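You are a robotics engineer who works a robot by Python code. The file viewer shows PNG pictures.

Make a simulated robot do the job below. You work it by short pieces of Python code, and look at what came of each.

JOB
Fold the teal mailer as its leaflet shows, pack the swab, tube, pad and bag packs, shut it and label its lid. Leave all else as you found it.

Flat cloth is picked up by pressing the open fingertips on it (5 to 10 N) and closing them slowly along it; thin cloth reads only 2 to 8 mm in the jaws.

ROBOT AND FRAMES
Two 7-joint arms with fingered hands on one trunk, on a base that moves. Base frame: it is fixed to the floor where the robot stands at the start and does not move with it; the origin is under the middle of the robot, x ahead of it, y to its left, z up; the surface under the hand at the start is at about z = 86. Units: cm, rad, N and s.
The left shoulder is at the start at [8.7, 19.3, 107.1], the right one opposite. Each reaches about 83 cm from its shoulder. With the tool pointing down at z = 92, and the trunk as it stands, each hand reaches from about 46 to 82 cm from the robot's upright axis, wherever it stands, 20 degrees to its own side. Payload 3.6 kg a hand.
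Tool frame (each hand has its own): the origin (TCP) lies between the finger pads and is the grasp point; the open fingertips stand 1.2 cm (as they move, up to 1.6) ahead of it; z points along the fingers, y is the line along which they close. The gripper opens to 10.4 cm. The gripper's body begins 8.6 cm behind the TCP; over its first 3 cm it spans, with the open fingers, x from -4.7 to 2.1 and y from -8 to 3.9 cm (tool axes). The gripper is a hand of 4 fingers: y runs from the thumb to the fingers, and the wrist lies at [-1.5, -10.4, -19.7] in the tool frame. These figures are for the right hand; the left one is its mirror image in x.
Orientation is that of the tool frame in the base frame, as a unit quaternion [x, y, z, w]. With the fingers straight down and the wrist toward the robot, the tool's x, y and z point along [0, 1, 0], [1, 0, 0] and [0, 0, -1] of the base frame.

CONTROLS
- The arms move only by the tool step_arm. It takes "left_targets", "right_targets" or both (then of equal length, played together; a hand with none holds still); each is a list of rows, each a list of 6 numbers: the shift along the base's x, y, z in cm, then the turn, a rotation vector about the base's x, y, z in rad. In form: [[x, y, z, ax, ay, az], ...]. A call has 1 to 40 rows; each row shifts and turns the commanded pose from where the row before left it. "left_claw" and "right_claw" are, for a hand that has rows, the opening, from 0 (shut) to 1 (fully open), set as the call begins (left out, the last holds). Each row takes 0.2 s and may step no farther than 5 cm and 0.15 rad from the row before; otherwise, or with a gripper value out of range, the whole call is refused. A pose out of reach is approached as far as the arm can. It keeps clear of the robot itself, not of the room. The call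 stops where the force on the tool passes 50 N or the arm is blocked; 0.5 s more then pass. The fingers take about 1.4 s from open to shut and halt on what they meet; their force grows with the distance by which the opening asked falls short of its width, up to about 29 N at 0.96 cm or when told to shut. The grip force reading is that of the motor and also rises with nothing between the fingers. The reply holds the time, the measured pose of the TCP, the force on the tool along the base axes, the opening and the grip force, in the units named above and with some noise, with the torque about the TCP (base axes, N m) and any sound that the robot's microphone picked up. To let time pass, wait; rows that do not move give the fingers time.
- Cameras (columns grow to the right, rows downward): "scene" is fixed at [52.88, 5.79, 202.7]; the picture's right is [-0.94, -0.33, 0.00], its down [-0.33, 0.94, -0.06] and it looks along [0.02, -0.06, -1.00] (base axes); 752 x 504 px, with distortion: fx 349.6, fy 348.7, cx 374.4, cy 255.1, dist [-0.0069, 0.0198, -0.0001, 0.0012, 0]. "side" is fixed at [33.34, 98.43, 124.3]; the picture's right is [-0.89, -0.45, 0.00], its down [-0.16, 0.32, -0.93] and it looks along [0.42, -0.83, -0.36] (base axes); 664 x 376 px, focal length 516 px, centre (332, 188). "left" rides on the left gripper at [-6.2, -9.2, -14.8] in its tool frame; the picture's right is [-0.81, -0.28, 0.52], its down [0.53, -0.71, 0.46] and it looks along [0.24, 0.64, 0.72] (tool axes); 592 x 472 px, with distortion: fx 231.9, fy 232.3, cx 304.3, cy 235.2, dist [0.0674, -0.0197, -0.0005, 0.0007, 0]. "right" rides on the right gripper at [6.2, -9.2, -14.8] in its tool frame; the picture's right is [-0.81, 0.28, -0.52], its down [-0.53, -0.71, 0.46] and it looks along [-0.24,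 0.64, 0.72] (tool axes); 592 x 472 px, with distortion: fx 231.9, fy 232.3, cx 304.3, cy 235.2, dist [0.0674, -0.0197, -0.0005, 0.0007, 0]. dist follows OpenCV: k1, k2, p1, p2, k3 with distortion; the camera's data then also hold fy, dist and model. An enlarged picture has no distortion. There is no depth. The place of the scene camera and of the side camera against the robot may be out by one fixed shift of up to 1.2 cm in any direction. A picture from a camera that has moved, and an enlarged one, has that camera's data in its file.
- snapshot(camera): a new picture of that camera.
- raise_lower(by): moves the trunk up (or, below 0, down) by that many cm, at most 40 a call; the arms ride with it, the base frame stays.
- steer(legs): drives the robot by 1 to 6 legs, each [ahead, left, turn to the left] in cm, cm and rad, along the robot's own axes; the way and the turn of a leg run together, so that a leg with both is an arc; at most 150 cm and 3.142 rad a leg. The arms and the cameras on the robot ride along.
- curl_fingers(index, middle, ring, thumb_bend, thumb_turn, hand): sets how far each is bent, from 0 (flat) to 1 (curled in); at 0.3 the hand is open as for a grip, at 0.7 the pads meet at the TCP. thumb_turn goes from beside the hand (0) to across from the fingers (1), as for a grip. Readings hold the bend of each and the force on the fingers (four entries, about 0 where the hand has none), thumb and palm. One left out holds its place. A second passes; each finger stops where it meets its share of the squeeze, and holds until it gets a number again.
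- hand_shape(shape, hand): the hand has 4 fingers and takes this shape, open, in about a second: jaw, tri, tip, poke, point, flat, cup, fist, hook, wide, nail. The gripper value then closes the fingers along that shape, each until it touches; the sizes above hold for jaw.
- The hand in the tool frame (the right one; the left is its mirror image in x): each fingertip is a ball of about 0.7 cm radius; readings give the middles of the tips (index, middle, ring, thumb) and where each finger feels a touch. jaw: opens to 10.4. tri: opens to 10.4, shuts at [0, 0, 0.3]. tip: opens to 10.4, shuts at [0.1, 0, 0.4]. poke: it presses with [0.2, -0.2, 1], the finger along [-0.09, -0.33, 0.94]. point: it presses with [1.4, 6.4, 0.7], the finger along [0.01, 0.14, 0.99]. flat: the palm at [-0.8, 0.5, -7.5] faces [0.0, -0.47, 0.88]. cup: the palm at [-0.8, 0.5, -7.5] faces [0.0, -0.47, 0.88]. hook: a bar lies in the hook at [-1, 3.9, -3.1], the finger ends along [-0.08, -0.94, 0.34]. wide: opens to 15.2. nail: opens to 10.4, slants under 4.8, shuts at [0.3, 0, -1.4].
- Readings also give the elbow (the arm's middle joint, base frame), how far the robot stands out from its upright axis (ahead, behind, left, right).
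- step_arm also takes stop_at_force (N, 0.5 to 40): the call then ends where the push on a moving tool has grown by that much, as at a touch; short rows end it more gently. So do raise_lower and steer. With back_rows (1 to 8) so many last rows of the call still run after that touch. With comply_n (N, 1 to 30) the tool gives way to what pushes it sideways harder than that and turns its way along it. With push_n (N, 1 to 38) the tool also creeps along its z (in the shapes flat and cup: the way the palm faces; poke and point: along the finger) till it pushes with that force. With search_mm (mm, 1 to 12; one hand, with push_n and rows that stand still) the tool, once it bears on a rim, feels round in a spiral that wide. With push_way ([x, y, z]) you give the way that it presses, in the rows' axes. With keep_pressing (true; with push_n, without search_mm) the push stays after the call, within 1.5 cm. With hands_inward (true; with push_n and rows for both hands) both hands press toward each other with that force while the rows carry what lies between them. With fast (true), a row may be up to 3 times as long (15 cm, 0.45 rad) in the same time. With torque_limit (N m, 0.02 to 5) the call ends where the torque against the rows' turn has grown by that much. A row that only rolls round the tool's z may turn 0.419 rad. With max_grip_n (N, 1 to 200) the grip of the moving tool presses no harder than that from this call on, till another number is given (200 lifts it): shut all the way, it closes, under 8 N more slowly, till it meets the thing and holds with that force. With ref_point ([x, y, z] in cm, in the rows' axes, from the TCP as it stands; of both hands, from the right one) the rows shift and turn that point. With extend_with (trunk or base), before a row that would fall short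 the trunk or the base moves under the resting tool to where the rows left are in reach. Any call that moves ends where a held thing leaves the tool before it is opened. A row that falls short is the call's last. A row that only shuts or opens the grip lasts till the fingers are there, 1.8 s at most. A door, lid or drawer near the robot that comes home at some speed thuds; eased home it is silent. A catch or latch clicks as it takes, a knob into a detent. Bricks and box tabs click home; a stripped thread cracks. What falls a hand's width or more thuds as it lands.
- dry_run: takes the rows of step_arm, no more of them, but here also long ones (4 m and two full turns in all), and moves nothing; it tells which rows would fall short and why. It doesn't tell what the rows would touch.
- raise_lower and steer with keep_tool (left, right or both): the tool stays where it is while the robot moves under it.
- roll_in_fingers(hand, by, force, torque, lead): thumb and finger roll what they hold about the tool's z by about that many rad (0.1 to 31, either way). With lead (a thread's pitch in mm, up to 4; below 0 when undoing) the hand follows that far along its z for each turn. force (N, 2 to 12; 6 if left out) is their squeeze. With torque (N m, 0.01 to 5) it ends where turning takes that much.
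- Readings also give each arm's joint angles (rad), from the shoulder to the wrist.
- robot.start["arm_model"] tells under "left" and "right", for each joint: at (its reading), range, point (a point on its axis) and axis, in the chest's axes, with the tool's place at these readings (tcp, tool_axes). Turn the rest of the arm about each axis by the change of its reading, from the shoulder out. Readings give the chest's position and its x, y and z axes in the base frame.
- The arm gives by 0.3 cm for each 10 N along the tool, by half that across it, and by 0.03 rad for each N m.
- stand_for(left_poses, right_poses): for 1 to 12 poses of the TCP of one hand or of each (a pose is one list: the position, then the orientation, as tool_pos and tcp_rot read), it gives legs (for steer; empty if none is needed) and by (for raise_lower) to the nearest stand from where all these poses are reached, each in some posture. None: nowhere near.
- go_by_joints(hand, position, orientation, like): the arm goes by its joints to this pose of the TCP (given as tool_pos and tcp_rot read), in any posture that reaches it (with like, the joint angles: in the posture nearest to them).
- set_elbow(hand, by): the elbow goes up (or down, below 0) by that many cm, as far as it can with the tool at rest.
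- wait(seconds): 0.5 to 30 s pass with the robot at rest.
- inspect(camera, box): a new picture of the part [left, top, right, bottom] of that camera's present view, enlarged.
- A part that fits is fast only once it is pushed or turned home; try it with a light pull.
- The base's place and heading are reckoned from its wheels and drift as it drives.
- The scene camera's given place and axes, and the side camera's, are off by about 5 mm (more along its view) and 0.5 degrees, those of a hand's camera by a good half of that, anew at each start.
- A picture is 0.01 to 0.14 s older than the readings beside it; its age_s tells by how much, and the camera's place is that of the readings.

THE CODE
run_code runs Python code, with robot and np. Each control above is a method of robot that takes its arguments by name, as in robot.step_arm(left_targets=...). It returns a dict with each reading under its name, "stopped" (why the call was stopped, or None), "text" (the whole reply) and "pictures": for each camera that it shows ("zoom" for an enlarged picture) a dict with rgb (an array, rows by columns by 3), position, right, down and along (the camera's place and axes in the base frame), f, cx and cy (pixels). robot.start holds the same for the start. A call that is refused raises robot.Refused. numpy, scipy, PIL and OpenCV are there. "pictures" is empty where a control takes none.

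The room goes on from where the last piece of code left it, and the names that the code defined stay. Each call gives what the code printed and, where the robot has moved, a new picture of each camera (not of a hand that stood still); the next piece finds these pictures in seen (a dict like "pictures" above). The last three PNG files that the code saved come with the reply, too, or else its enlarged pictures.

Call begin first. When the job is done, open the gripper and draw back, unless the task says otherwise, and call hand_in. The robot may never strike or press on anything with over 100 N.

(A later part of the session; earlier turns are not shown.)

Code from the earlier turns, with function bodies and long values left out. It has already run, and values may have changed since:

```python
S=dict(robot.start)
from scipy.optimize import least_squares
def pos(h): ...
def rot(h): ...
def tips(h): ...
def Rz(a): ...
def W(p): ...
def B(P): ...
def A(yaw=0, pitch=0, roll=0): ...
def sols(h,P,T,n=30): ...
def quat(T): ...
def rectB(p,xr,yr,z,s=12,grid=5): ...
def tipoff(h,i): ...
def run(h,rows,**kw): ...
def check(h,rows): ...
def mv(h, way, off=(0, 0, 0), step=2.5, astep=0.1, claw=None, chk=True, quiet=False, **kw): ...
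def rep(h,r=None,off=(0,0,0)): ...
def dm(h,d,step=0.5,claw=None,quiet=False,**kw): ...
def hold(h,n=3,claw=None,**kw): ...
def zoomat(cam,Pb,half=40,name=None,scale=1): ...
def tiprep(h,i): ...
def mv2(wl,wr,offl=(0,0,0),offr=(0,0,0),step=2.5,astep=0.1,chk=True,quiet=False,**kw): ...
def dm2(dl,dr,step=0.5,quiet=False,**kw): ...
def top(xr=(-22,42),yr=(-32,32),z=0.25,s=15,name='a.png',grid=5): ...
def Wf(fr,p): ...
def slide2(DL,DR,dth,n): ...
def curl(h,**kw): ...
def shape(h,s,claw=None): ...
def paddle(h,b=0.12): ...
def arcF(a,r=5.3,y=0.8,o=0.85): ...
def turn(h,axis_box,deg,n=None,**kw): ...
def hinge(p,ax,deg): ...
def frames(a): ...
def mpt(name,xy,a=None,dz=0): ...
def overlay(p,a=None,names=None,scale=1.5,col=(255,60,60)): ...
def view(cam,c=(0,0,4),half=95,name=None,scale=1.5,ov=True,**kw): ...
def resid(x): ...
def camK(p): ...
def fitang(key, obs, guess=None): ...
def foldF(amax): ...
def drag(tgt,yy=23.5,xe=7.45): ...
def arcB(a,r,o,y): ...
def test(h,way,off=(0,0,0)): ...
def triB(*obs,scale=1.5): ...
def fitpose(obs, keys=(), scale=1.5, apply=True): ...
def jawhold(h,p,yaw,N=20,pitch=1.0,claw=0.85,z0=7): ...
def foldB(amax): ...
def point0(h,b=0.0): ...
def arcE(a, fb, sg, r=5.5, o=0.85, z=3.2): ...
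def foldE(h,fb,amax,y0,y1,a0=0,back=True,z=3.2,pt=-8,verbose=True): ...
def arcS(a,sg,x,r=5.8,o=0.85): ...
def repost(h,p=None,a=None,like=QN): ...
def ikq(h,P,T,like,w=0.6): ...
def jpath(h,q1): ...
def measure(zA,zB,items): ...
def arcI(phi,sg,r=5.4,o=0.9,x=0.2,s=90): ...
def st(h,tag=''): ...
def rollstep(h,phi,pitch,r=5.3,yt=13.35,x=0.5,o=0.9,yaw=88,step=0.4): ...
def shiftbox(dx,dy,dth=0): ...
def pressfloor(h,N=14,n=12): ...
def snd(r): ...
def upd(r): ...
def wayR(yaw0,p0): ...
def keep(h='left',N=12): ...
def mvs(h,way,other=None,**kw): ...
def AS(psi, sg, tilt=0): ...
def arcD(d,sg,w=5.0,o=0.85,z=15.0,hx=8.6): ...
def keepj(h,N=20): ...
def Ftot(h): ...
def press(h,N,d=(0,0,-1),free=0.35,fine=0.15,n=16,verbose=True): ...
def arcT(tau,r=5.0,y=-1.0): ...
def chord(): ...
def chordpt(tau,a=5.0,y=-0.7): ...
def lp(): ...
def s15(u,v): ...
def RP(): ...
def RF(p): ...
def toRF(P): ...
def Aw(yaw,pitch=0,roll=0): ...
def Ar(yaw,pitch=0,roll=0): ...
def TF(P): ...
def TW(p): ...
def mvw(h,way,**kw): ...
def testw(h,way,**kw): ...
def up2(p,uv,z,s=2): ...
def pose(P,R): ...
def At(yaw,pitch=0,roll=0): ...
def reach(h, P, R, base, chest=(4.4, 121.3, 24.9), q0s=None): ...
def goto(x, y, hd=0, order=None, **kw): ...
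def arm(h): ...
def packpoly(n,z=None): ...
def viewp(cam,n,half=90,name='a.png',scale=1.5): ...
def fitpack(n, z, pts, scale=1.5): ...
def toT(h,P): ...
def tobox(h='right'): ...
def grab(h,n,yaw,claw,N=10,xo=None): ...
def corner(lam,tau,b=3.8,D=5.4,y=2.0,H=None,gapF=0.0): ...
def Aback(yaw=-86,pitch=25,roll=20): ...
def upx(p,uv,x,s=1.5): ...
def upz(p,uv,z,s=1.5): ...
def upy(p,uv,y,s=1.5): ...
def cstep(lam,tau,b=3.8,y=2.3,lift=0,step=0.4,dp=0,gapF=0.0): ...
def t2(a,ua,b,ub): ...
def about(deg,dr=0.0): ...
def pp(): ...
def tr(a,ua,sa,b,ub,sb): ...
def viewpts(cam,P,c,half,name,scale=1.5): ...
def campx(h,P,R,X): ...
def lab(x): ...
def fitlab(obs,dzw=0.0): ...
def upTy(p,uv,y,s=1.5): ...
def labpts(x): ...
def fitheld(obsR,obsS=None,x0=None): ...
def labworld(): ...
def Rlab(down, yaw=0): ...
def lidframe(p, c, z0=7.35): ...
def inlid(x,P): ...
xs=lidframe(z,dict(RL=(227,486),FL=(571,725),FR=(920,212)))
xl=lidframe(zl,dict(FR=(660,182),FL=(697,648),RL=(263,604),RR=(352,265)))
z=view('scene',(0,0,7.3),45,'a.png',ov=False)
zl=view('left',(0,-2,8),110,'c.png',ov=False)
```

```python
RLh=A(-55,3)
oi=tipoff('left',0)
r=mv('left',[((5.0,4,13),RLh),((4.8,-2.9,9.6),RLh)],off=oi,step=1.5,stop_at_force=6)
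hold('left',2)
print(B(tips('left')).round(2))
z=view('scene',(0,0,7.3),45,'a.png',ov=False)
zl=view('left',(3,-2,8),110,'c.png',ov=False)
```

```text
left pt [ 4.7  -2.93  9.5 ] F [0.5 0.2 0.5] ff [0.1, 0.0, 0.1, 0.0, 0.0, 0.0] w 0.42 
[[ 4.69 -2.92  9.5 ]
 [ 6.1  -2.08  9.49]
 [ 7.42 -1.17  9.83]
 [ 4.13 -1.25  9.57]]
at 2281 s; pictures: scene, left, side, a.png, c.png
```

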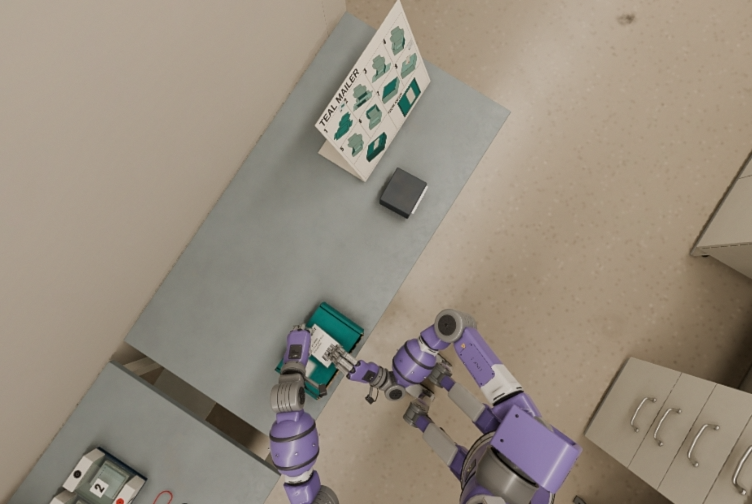

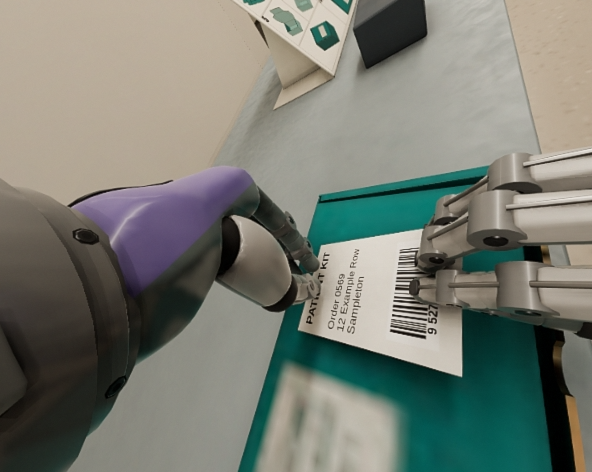

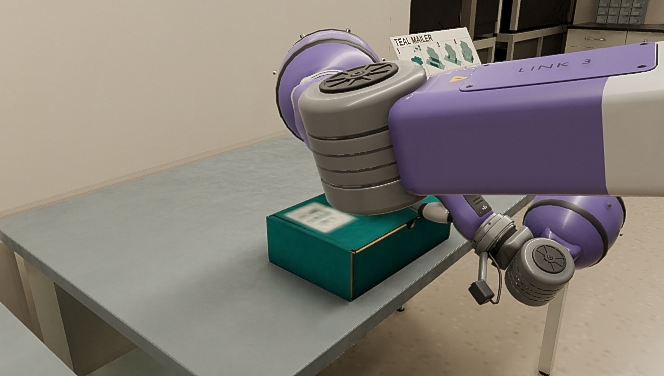

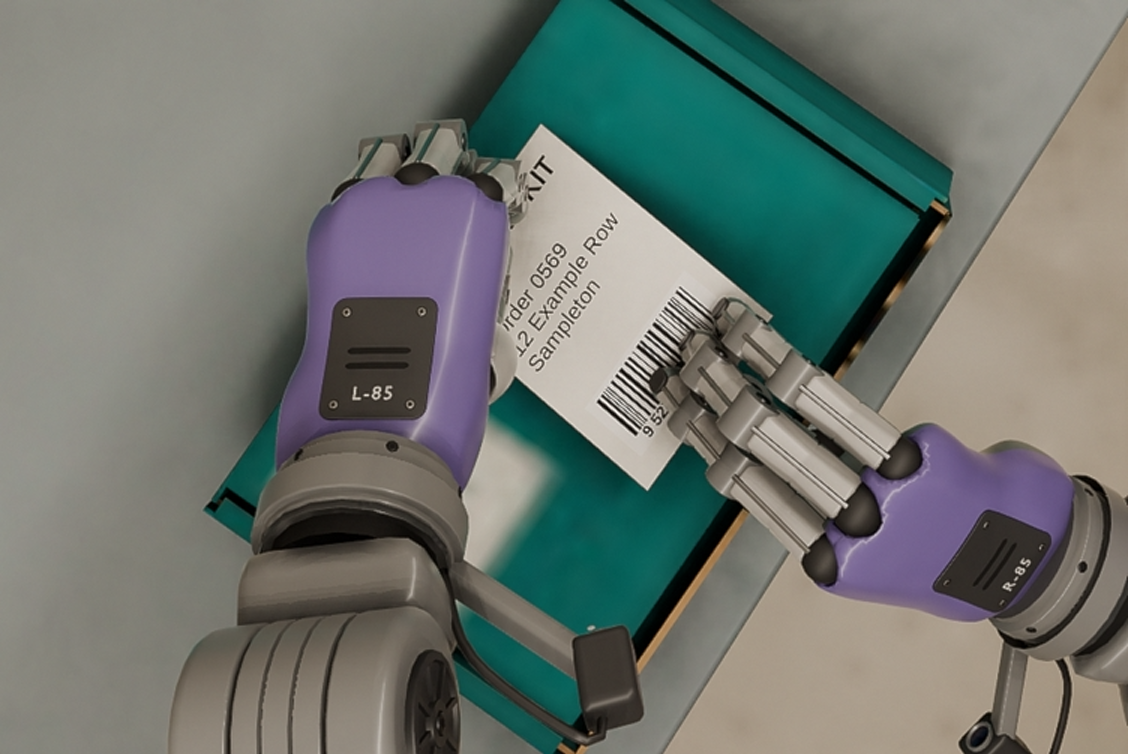

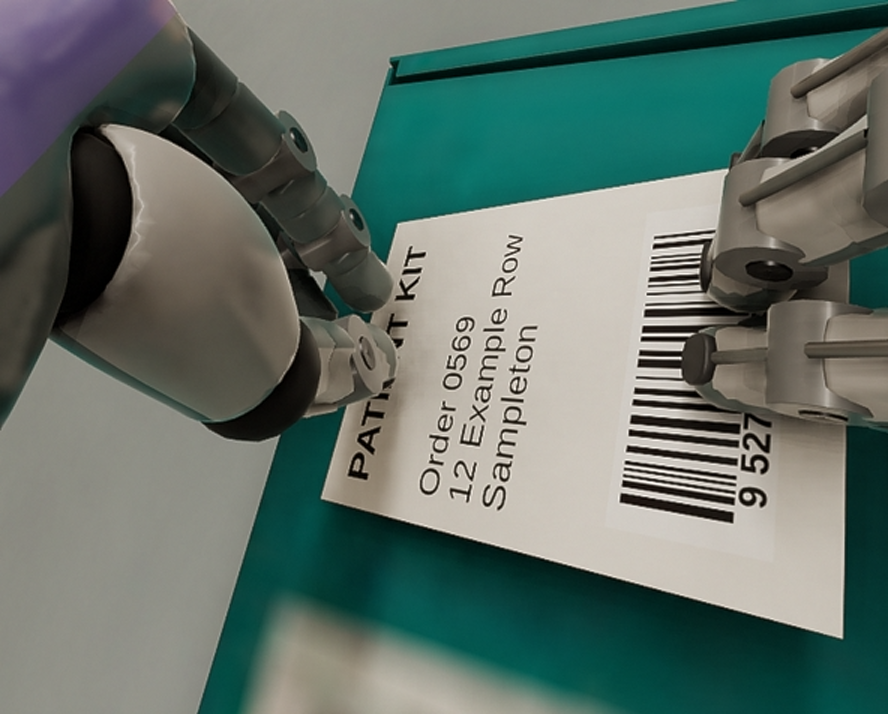

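```python
for n,uv,h in [('FR',(541,124),7.5),('NL',(647,490),10.75),('NR',(773,318),10.75)]: print(n,inlid(xs,upz(z,uv,h)))
for n,uv,h in [('FR',(397,223),7.5),('FL',(321,498),7.5),('NL',(843,638),10.75),('lidRR',(394,84),7.35)]: print(n,upz(zl,uv,h))
rep('right')
```

```text
FR [ 5.79 -6.04]
NL [-4.9   1.75]
NR [-5.19 -5.73]
FR [ 5.97 -6.2   7.5 ]
FL [6.08 1.58 7.5 ]
NL [-5.15  1.94 10.75]
lidRR [  7.66 -11.59   7.35]
  right pt [-4.2  -1.77 10.43] F [0.1 0.2 0.2] ff [6.0, 1.7, 0.6, 0.0, 8.2, 0.0] w 0.0
at 2281 s; pictures: none, as the robot has not moved
```

```python
p0=B(pos('right')); R1=Rz(1.8)@rot('right')
mv('right',[(p0+[0,0,0.25],None),(p0+[0,0,0.25],R1),(p0+[-0.05,0,-0.05],R1)],step=0.15,astep=0.01)
hold('right',2); rep('right')
z=view('scene',(0,0,7.3),45,'a.png',ov=False)
zl=view('left',(3,-2,8),110,'c.png',ov=False)
```

```text
right pt [-4.13 -1.81 10.47] F [-0.2 -0.3  0.2] ff [6.0, 1.1, 1.2, 0.0, 8.1, 0.0] w 0.02 
  right pt [-4.14 -1.8  10.47] F [0.3 1.  0.5] ff [6.0, 1.1, 1.1, 0.0, 8.2, 0.0] w 0.02
at 2283 s; pictures: scene, side, a.png, c.png
```

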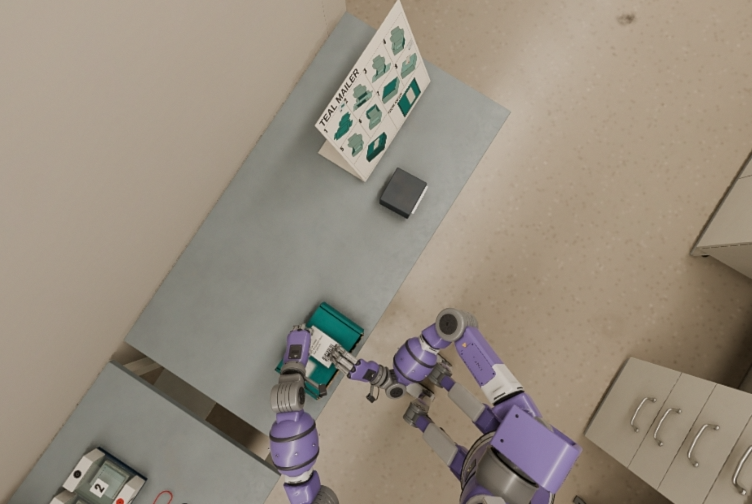

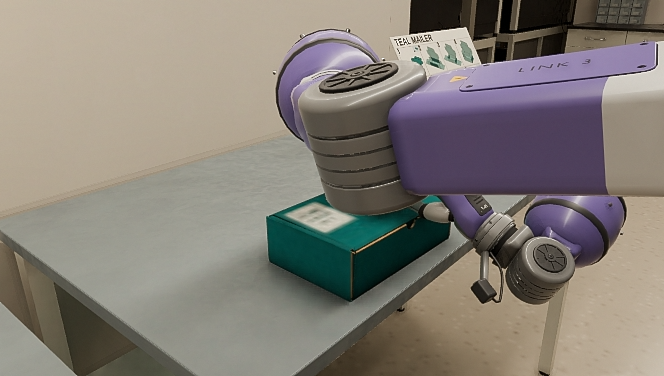

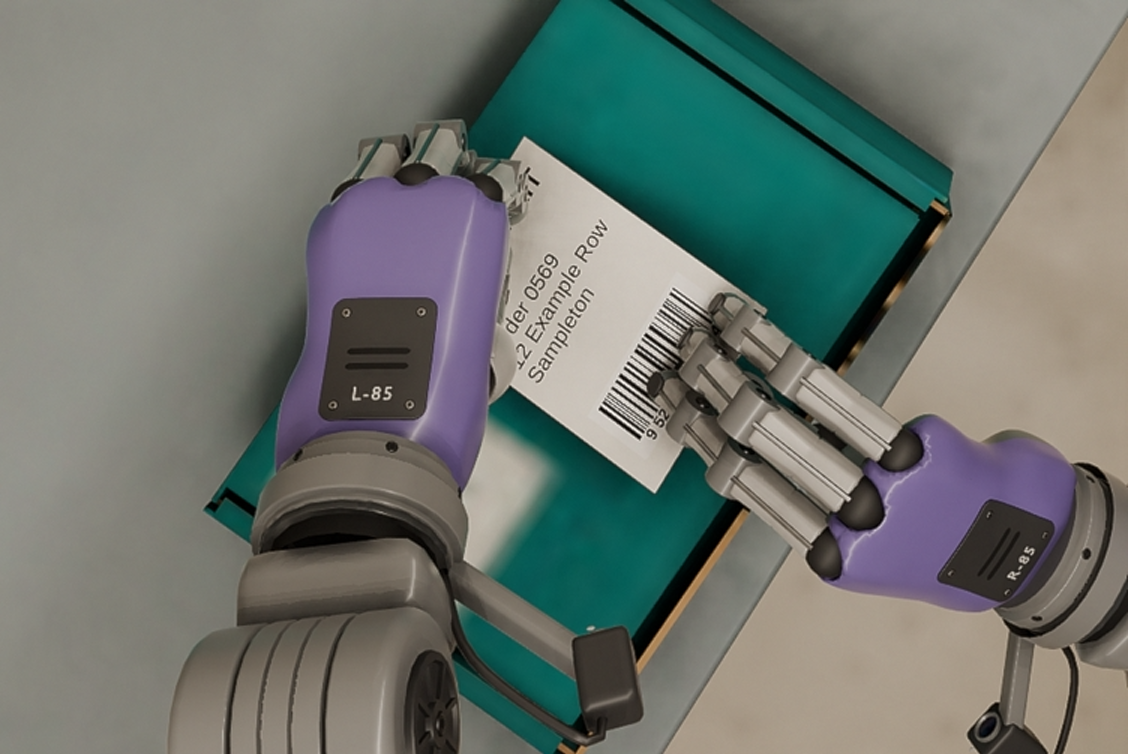

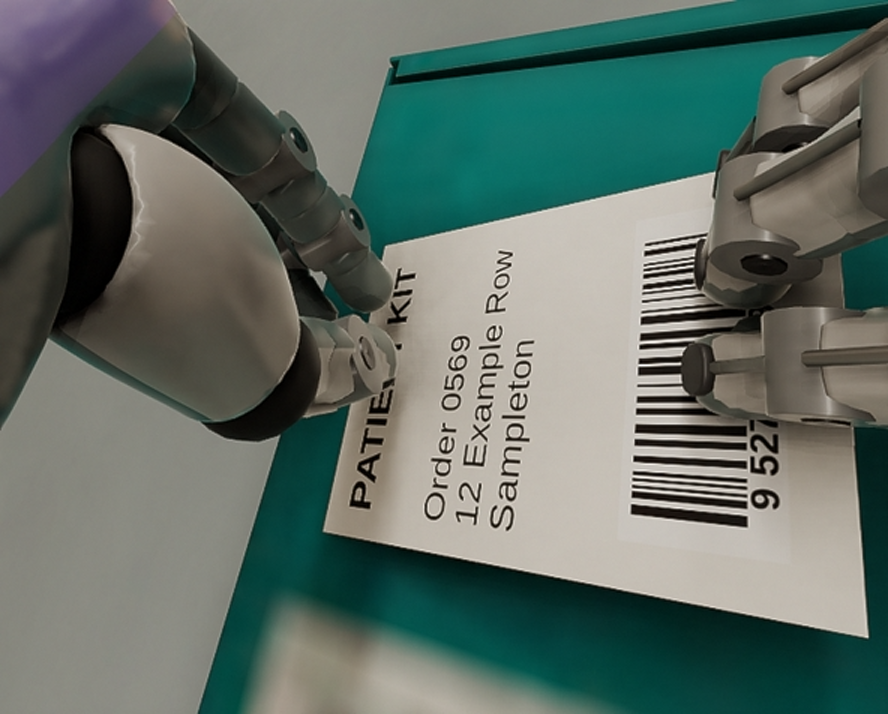

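```python
for n,uv,h in [('FR',(525,137),7.5),('NL',(655,493),10.75),('NR',(768,310),10.75)]: print(n,inlid(xs,upz(z,uv,h)))
for n,uv,h in [('FR',(385,246),7.5),('FL',(323,532),7.5),('NL',(868,637),10.75),('lidRR',(394,84),7.35)]: print(n,upz(zl,uv,h))
```

```text
FR [ 6.   -5.32]
NL [-5.18  1.67]
NR [-4.88 -5.86]
FR [ 6.19 -5.45  7.5 ]
FL [5.78 2.32 7.5 ]
NL [-5.41  1.85 10.75]
lidRR [  7.68 -11.59   7.35]
at 2283 s; pictures: none, as the robot has not moved
```

```python
p0=B(pos('right')); R1=Rz(-1.2)@rot('right')
mv('right',[(p0+[-0.1,0,-0.1],R1)],step=0.15,astep=0.005)
hold('right',2); rep('right')
z=view('scene',(0,0,7.3),45,'a.png',ov=False)
zl=view('left',(3,-2,8),110,'c.png',ov=False)
```

```text
right pt [-4.24 -1.66 10.25] F [-0.1 -0.1  0.4] ff [5.5, 0.8, 1.2, 0.1, 7.2, 0.1] w 0.02 
  right pt [-4.25 -1.64 10.25] F [-0.2  0.7  0.6] ff [5.4, 0.7, 1.2, 0.0, 7.2, 0.0] w 0.02
at 2285 s; pictures: scene, side, a.png, c.png
```

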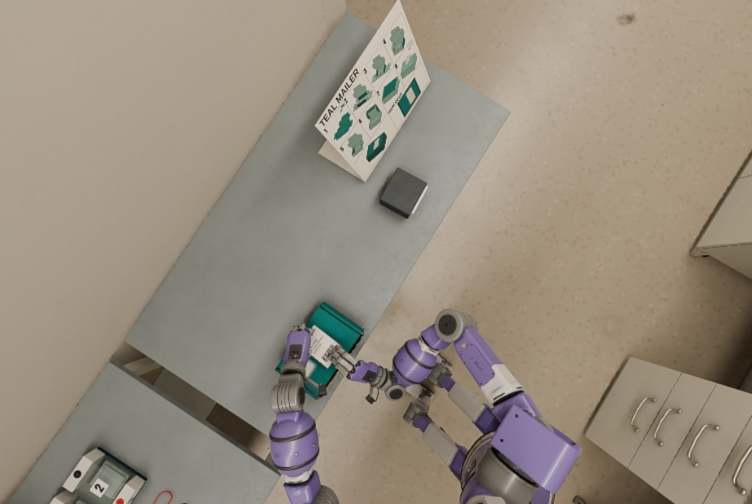

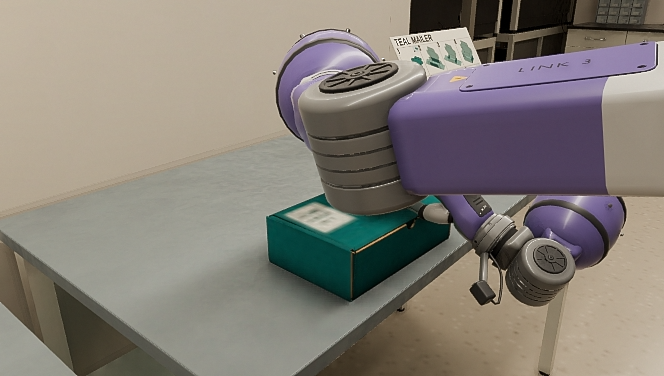

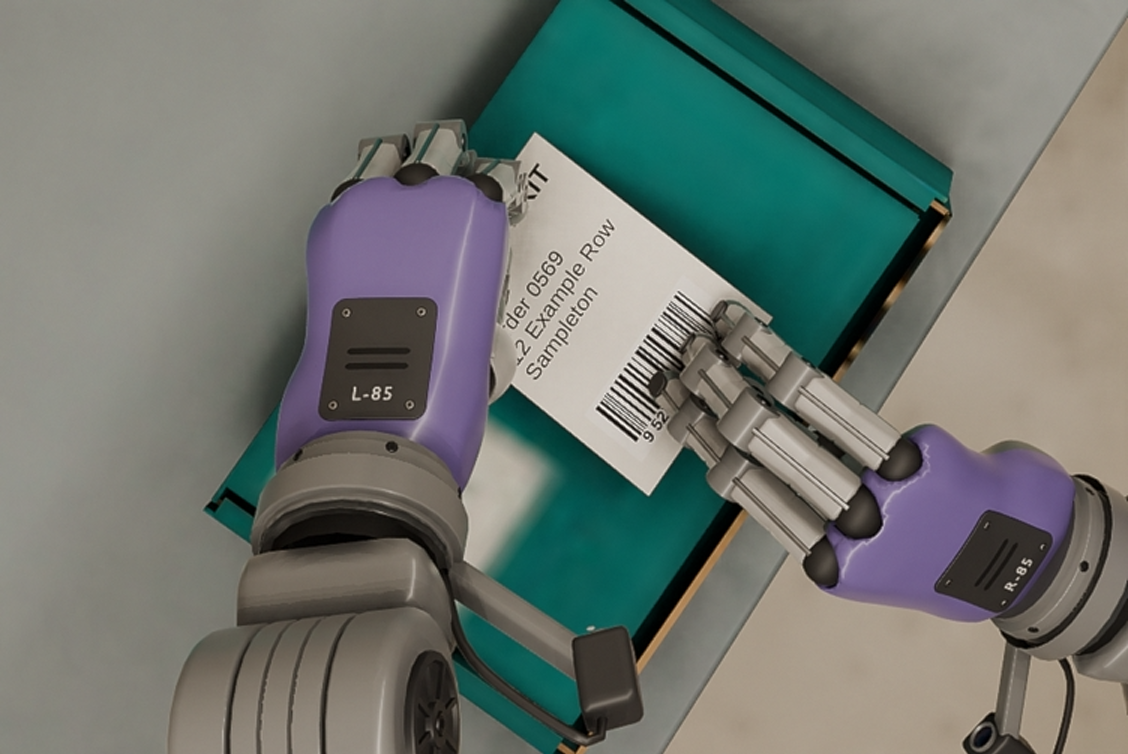

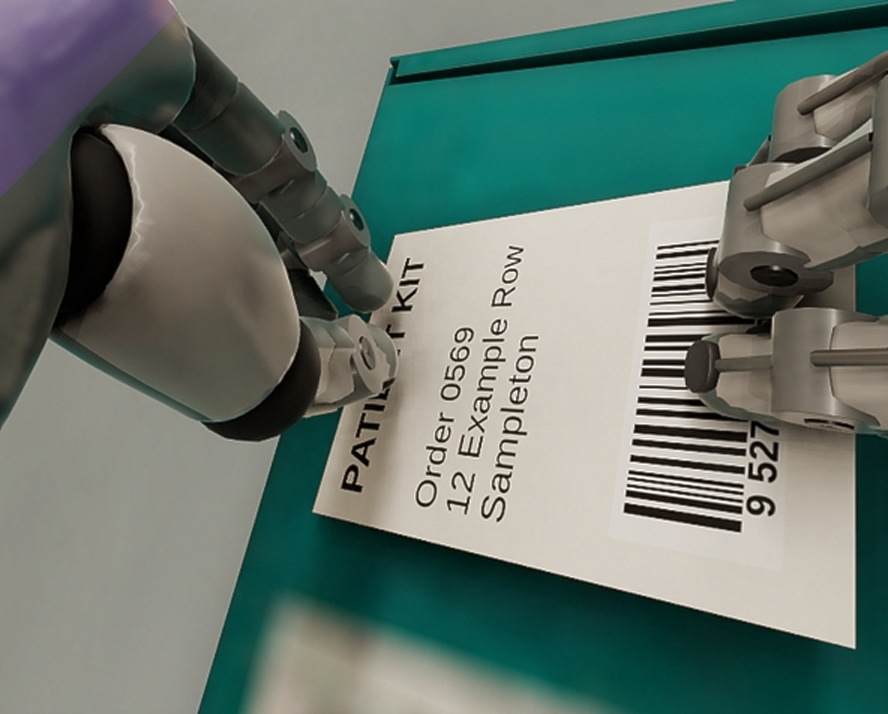

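```python
dm('left',(0.3,0,-0.6),step=0.2)
press('left',1.0,free=0.2,fine=0.1,n=8)
print(B(tips('left')).round(2)); rep('right')
zl=view('left',(3,-2,8),110,'c.png',ov=False)
```

```text
left pt [ 4.92 -1.78  9.41] F [-0.2 -0.4  0.2] ff [0.0, 0.0, 0.0, 0.0, 0.1, 0.0] w 0.42 
 mid [ 6.4 -2.   9. ] th [ 4.6 -1.1  9. ] F [-0.2  0.8  1.8] ff [0.1, 0.0, 0.0, 0.0, 1.7, 0.1] | hold 0.6 8.3
[[ 5.03 -2.83  8.98]
 [ 6.44 -1.99  8.97]
 [ 7.76 -1.08  9.31]
 [ 4.56 -1.1   8.98]]
  right pt [-4.26 -1.65 10.25] F [ 0.5  0.5 -0.4] ff [5.4, 0.6, 1.9, 0.0, 8.3, 0.1] w 0.02
at 2287 s; pictures: scene, left, side, c.png
```

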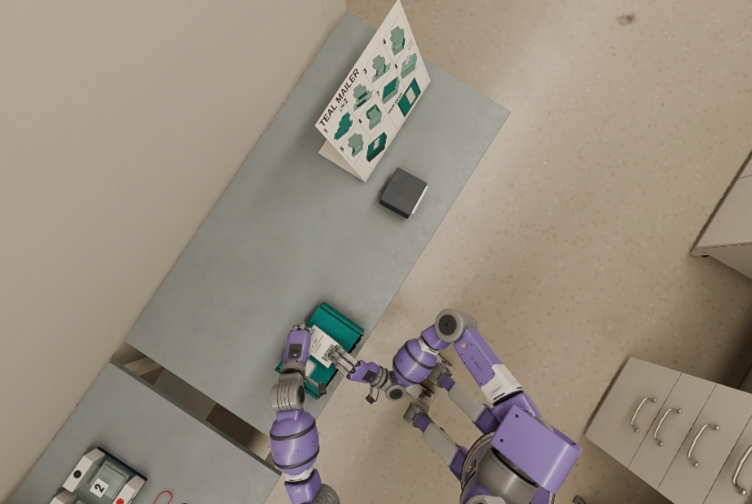

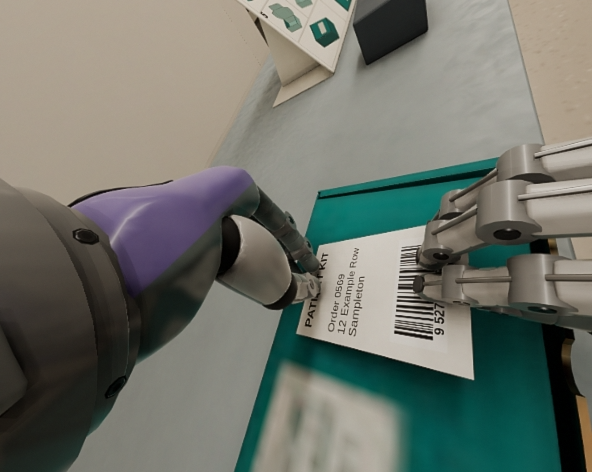

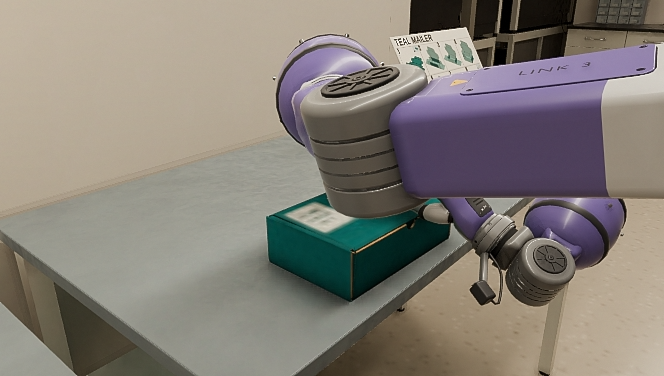

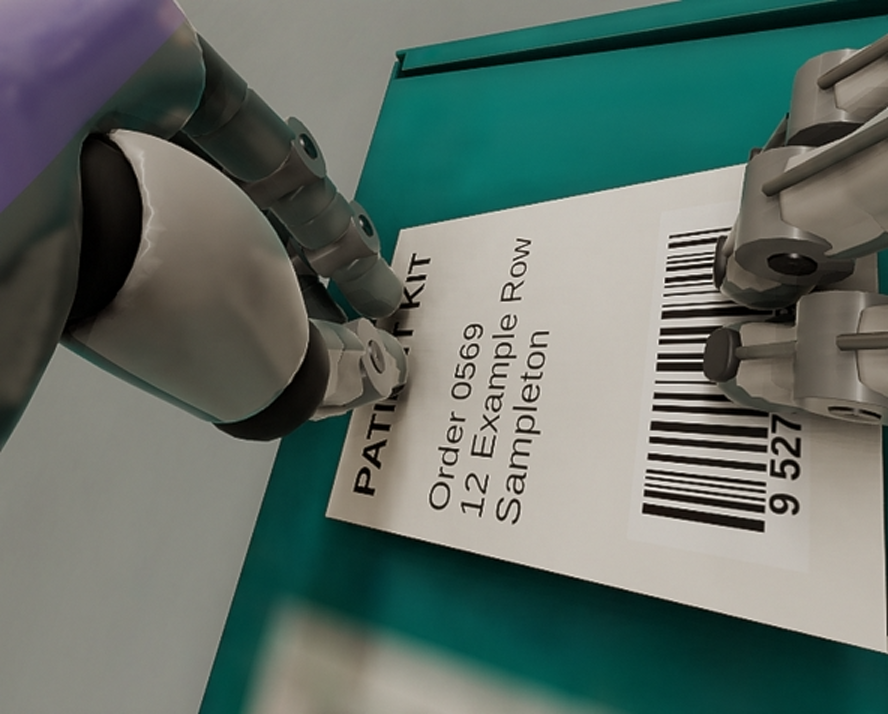

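```python
r=hold('left',3,push_n=2.5,push_way=[0,0,-1],keep_pressing=True); rep('left',r)
r=hold('right',3,claw=0.06); rep('right',r); rep('left')
z=view('scene',(0,0,7.3),45,'a.png',ov=False)
zl=view('left',(1,-2,8),130,'c.png',ov=False)
print(B(tips('right')).round(2))
```

```text
left pt [ 5.07 -1.79  9.3 ] F [ 0.9 -0.2  2.2] ff [0.0, 0.0, 0.0, 0.0, 2.2, 0.0] w 0.25 
  right pt [-4.27 -1.65 10.25] F [-0.6 -0.2 -0.5] ff [0.1, 0.0, 0.0, 0.0, 0.6, 0.0] w 0.4 
  left pt [ 5.09 -1.8   9.27] F [0.9 0.5 2.5] ff [0.0, 0.0, 0.0, 0.0, 2.9, 0.0] w 0.34 
[[-3.77 -1.06 10.88]
 [-3.82 -2.76 10.93]
 [-4.13 -4.44 10.89]
 [-4.16 -1.74  9.25]]
at 2289 s; pictures: scene, right, side, a.png, c.png
```

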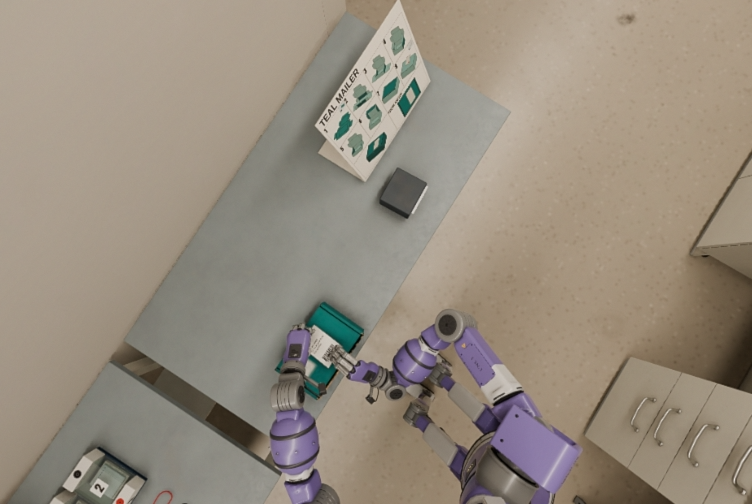

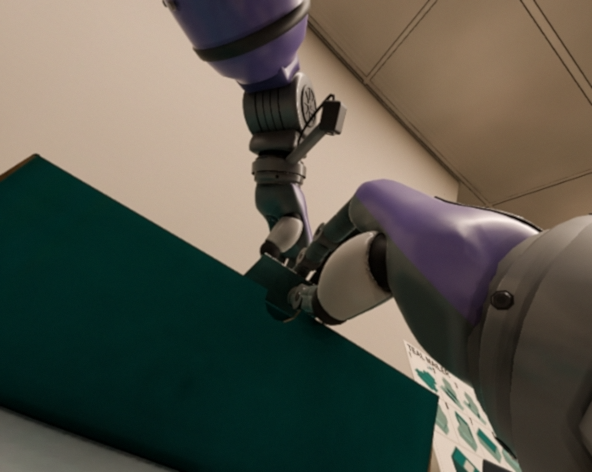

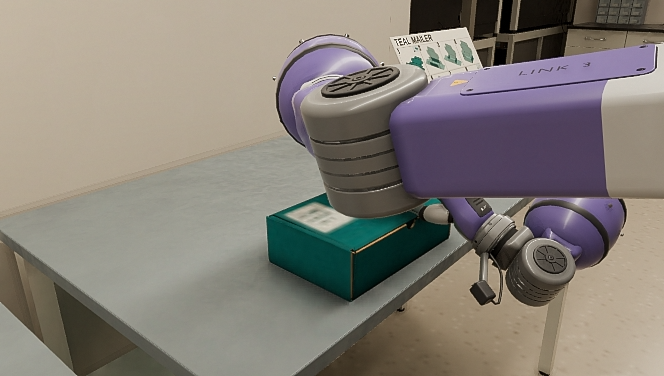

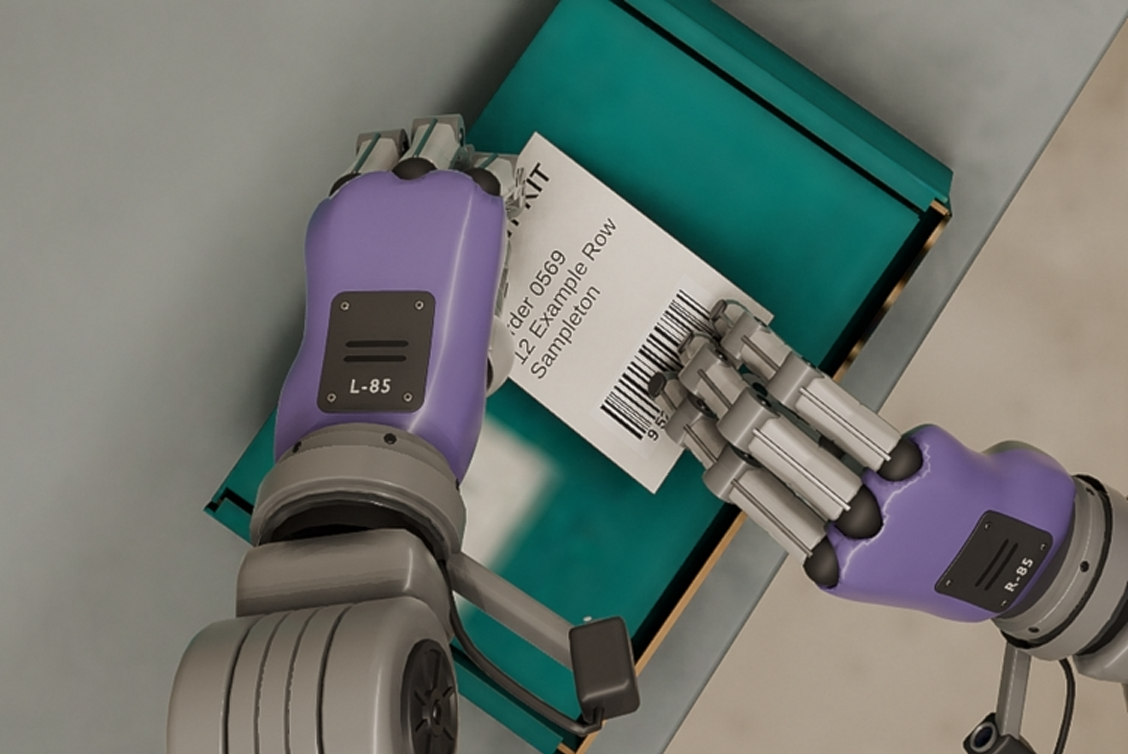

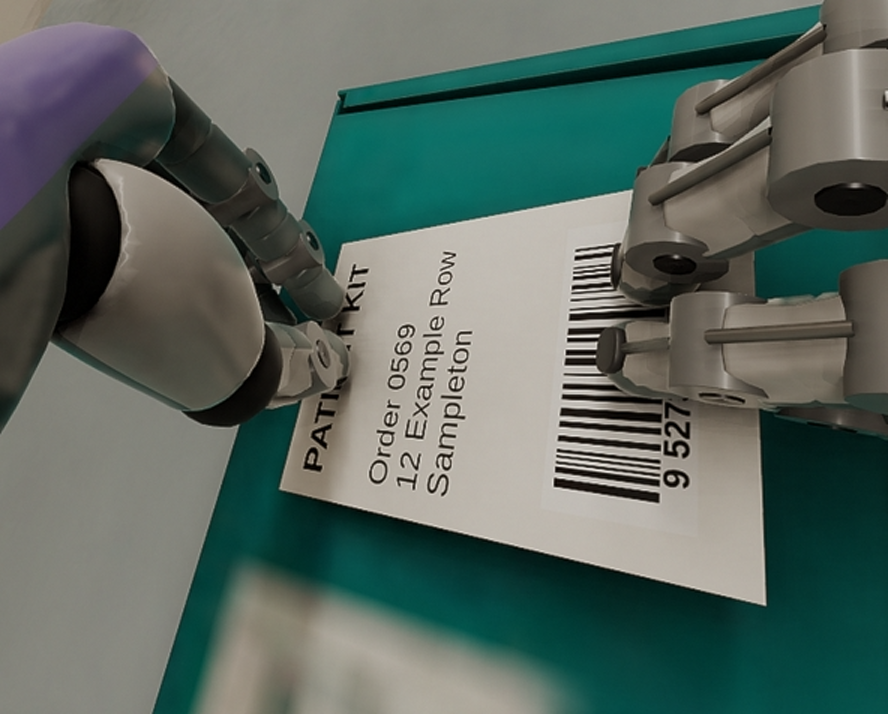

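```python
r=dm('right',(-1.0,0,0),step=0.2,stop_at_force=4); rep('left')
z=view('scene',(0,0,7.3),45,'a.png',ov=False)
zl=view('left',(1,-2,8),130,'c.png',ov=False)
```

```text
right pt [-5.26 -1.85 10.29] F [ 0.1  0.2 -1.5] ff [0.1, 0.0, 0.0, 0.0, 0.4, 0.0] w 0.45 
  left pt [ 5.07 -1.81  9.27] F [ 0.3 -1.1  2.4] ff [0.0, 0.1, 0.0, 0.0, 2.0, 0.0] w 0.26
at 2291 s; pictures: scene, right, side, a.png, c.png
```

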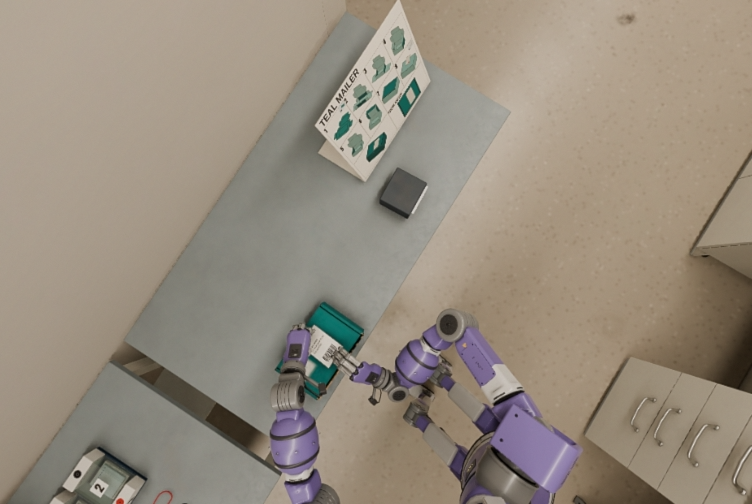

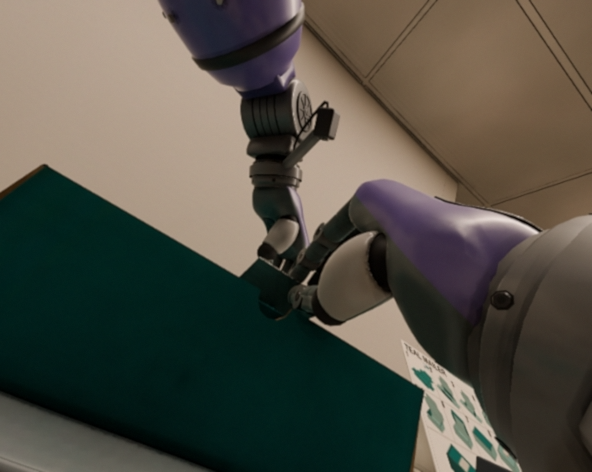

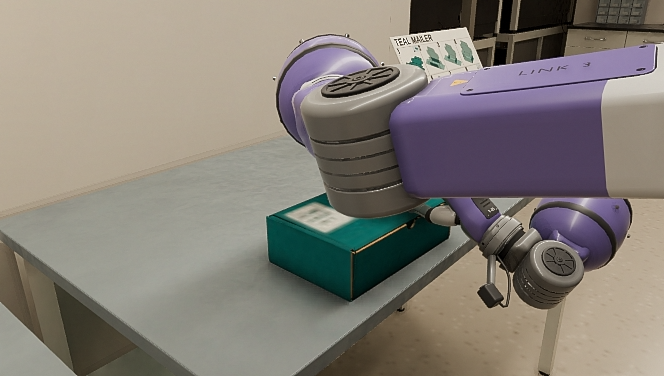

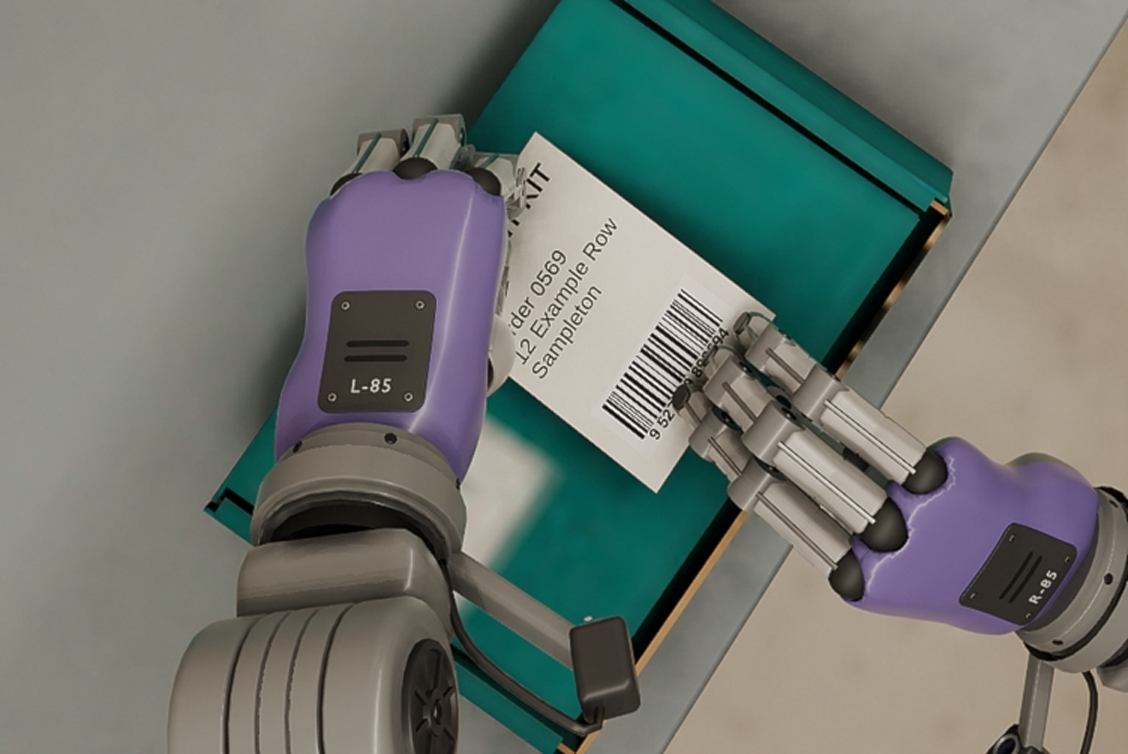

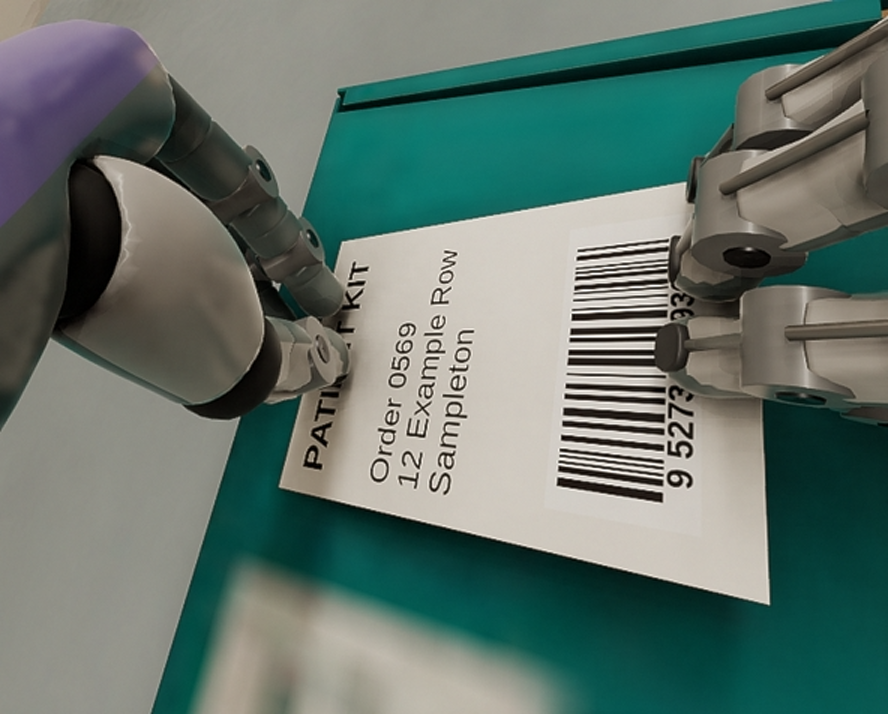

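```python
r=dm('right',(-2.4,0.1,0.1),step=0.2,stop_at_force=4); hold('right',3); rep('left')
z=view('scene',(0,0,7.3),45,'a.png',ov=False)
zl=view('left',(1,-2,8),130,'c.png',ov=False)
```

```text
right pt [-7.66 -1.72 10.45] F [ 0.1 -0.9  0.4] ff [0.1, 0.0, 0.1, 0.0, 0.0, 0.1] w 0.48 
  left pt [ 4.95 -1.91  8.84] F [-0.1  0.3  1.9] ff [0.0, 0.0, 0.0, 0.0, 2.2, 0.0] w 0.48
at 2294 s; pictures: scene, right, left, side, a.png, c.png
```

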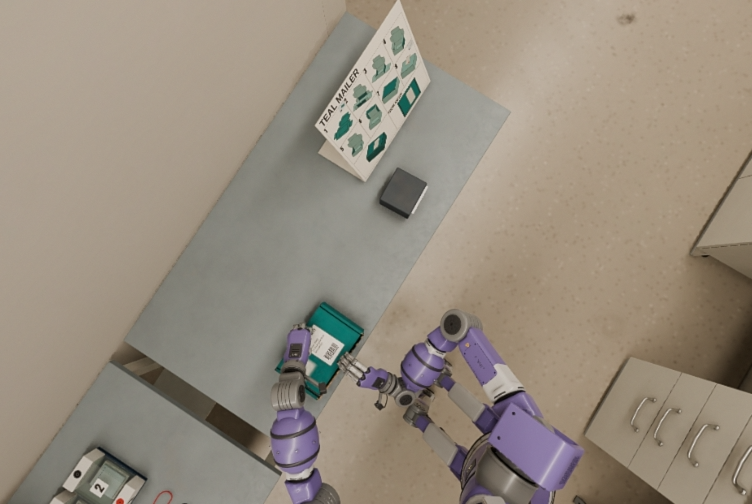

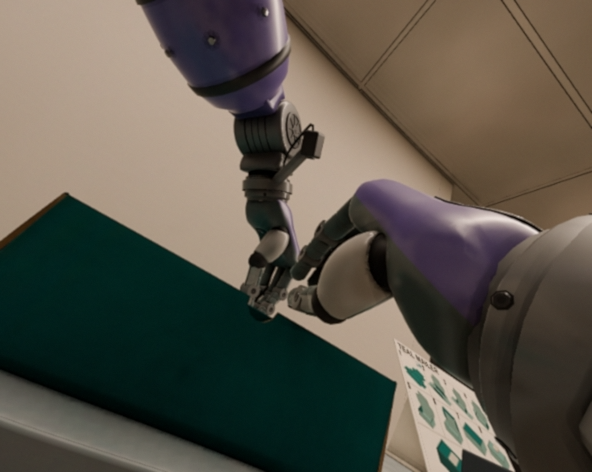

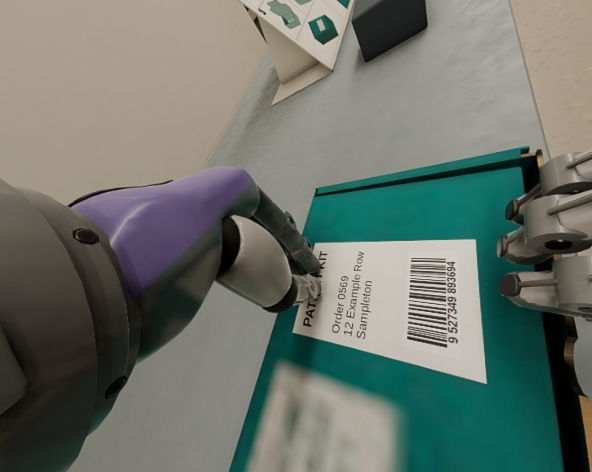

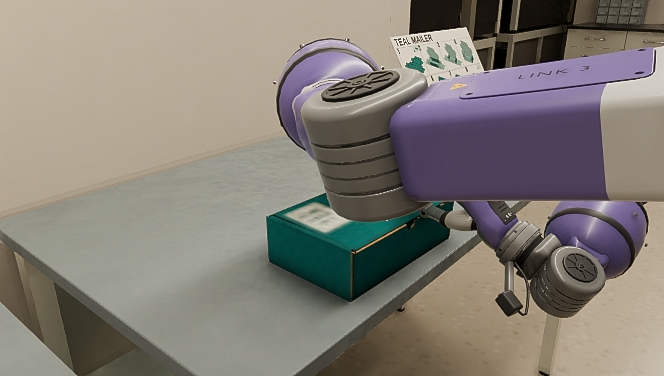

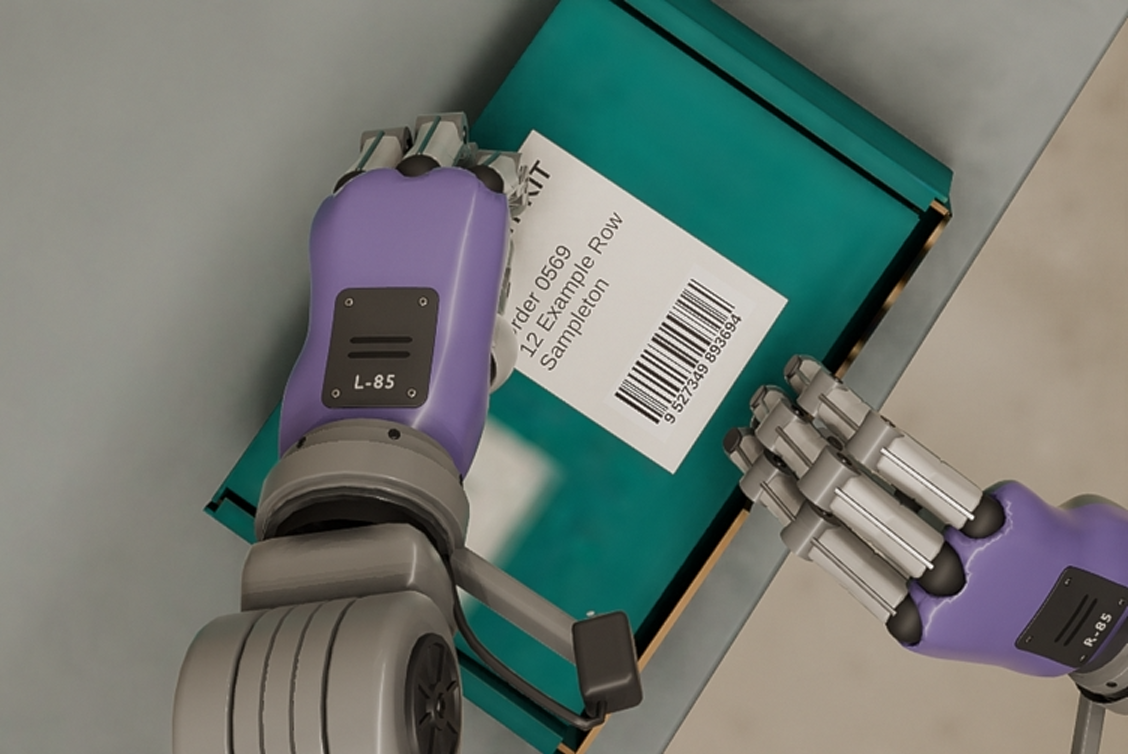

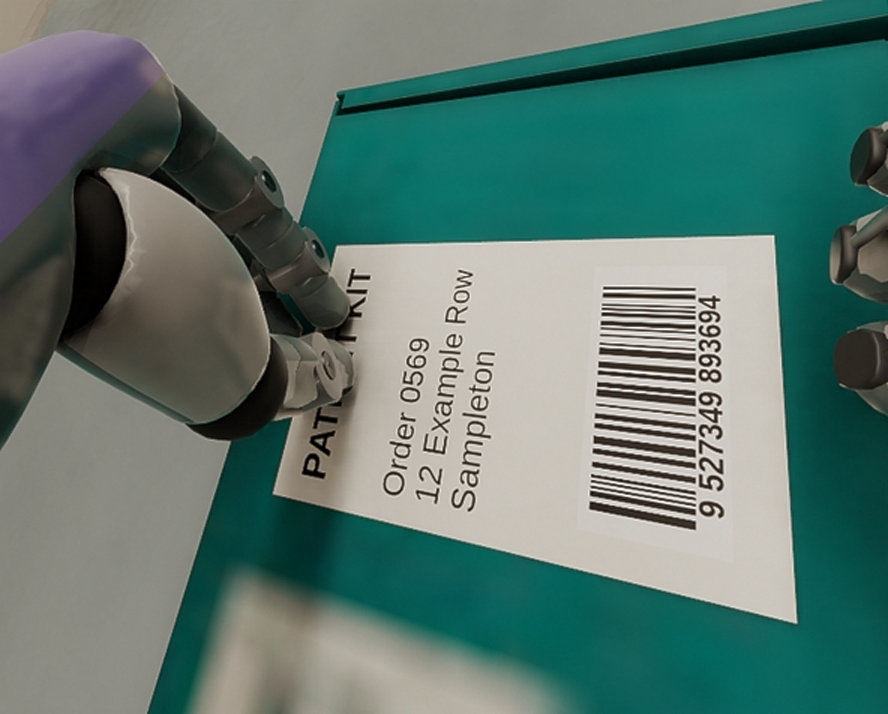

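```python
for n,uv in [('FR',(533,129)),('NR',(788,300)),('NL',(673,473))]: print(n,inlid(xs,upz(z,uv,7.37)))
for n,uv in [('FR',(336,245)),('FL',(273,494)),('NL',(797,623)),('NR',(774,235)),('lidRR',(338,114))]: print(n,upz(zl,uv,7.37))
p0=B(pos('right'))
test('right',[(p0+[0,-2,5],None),((-7,-14,17),A(5,60)),((-6,-20,18),A(15,30))])
```

```text
FR [ 5.93 -5.7 ]
NR [-5.39 -5.86]
NL [-5.44  1.66]
FR [ 6.12 -5.82  7.37]
FL [5.93 1.97 7.37]
NL [-5.66  1.83  7.37]
NR [-5.57 -5.76  7.37]
lidRR [  7.68 -11.47   7.37]
right every row is in reach
at 2294 s; pictures: scene, side
```

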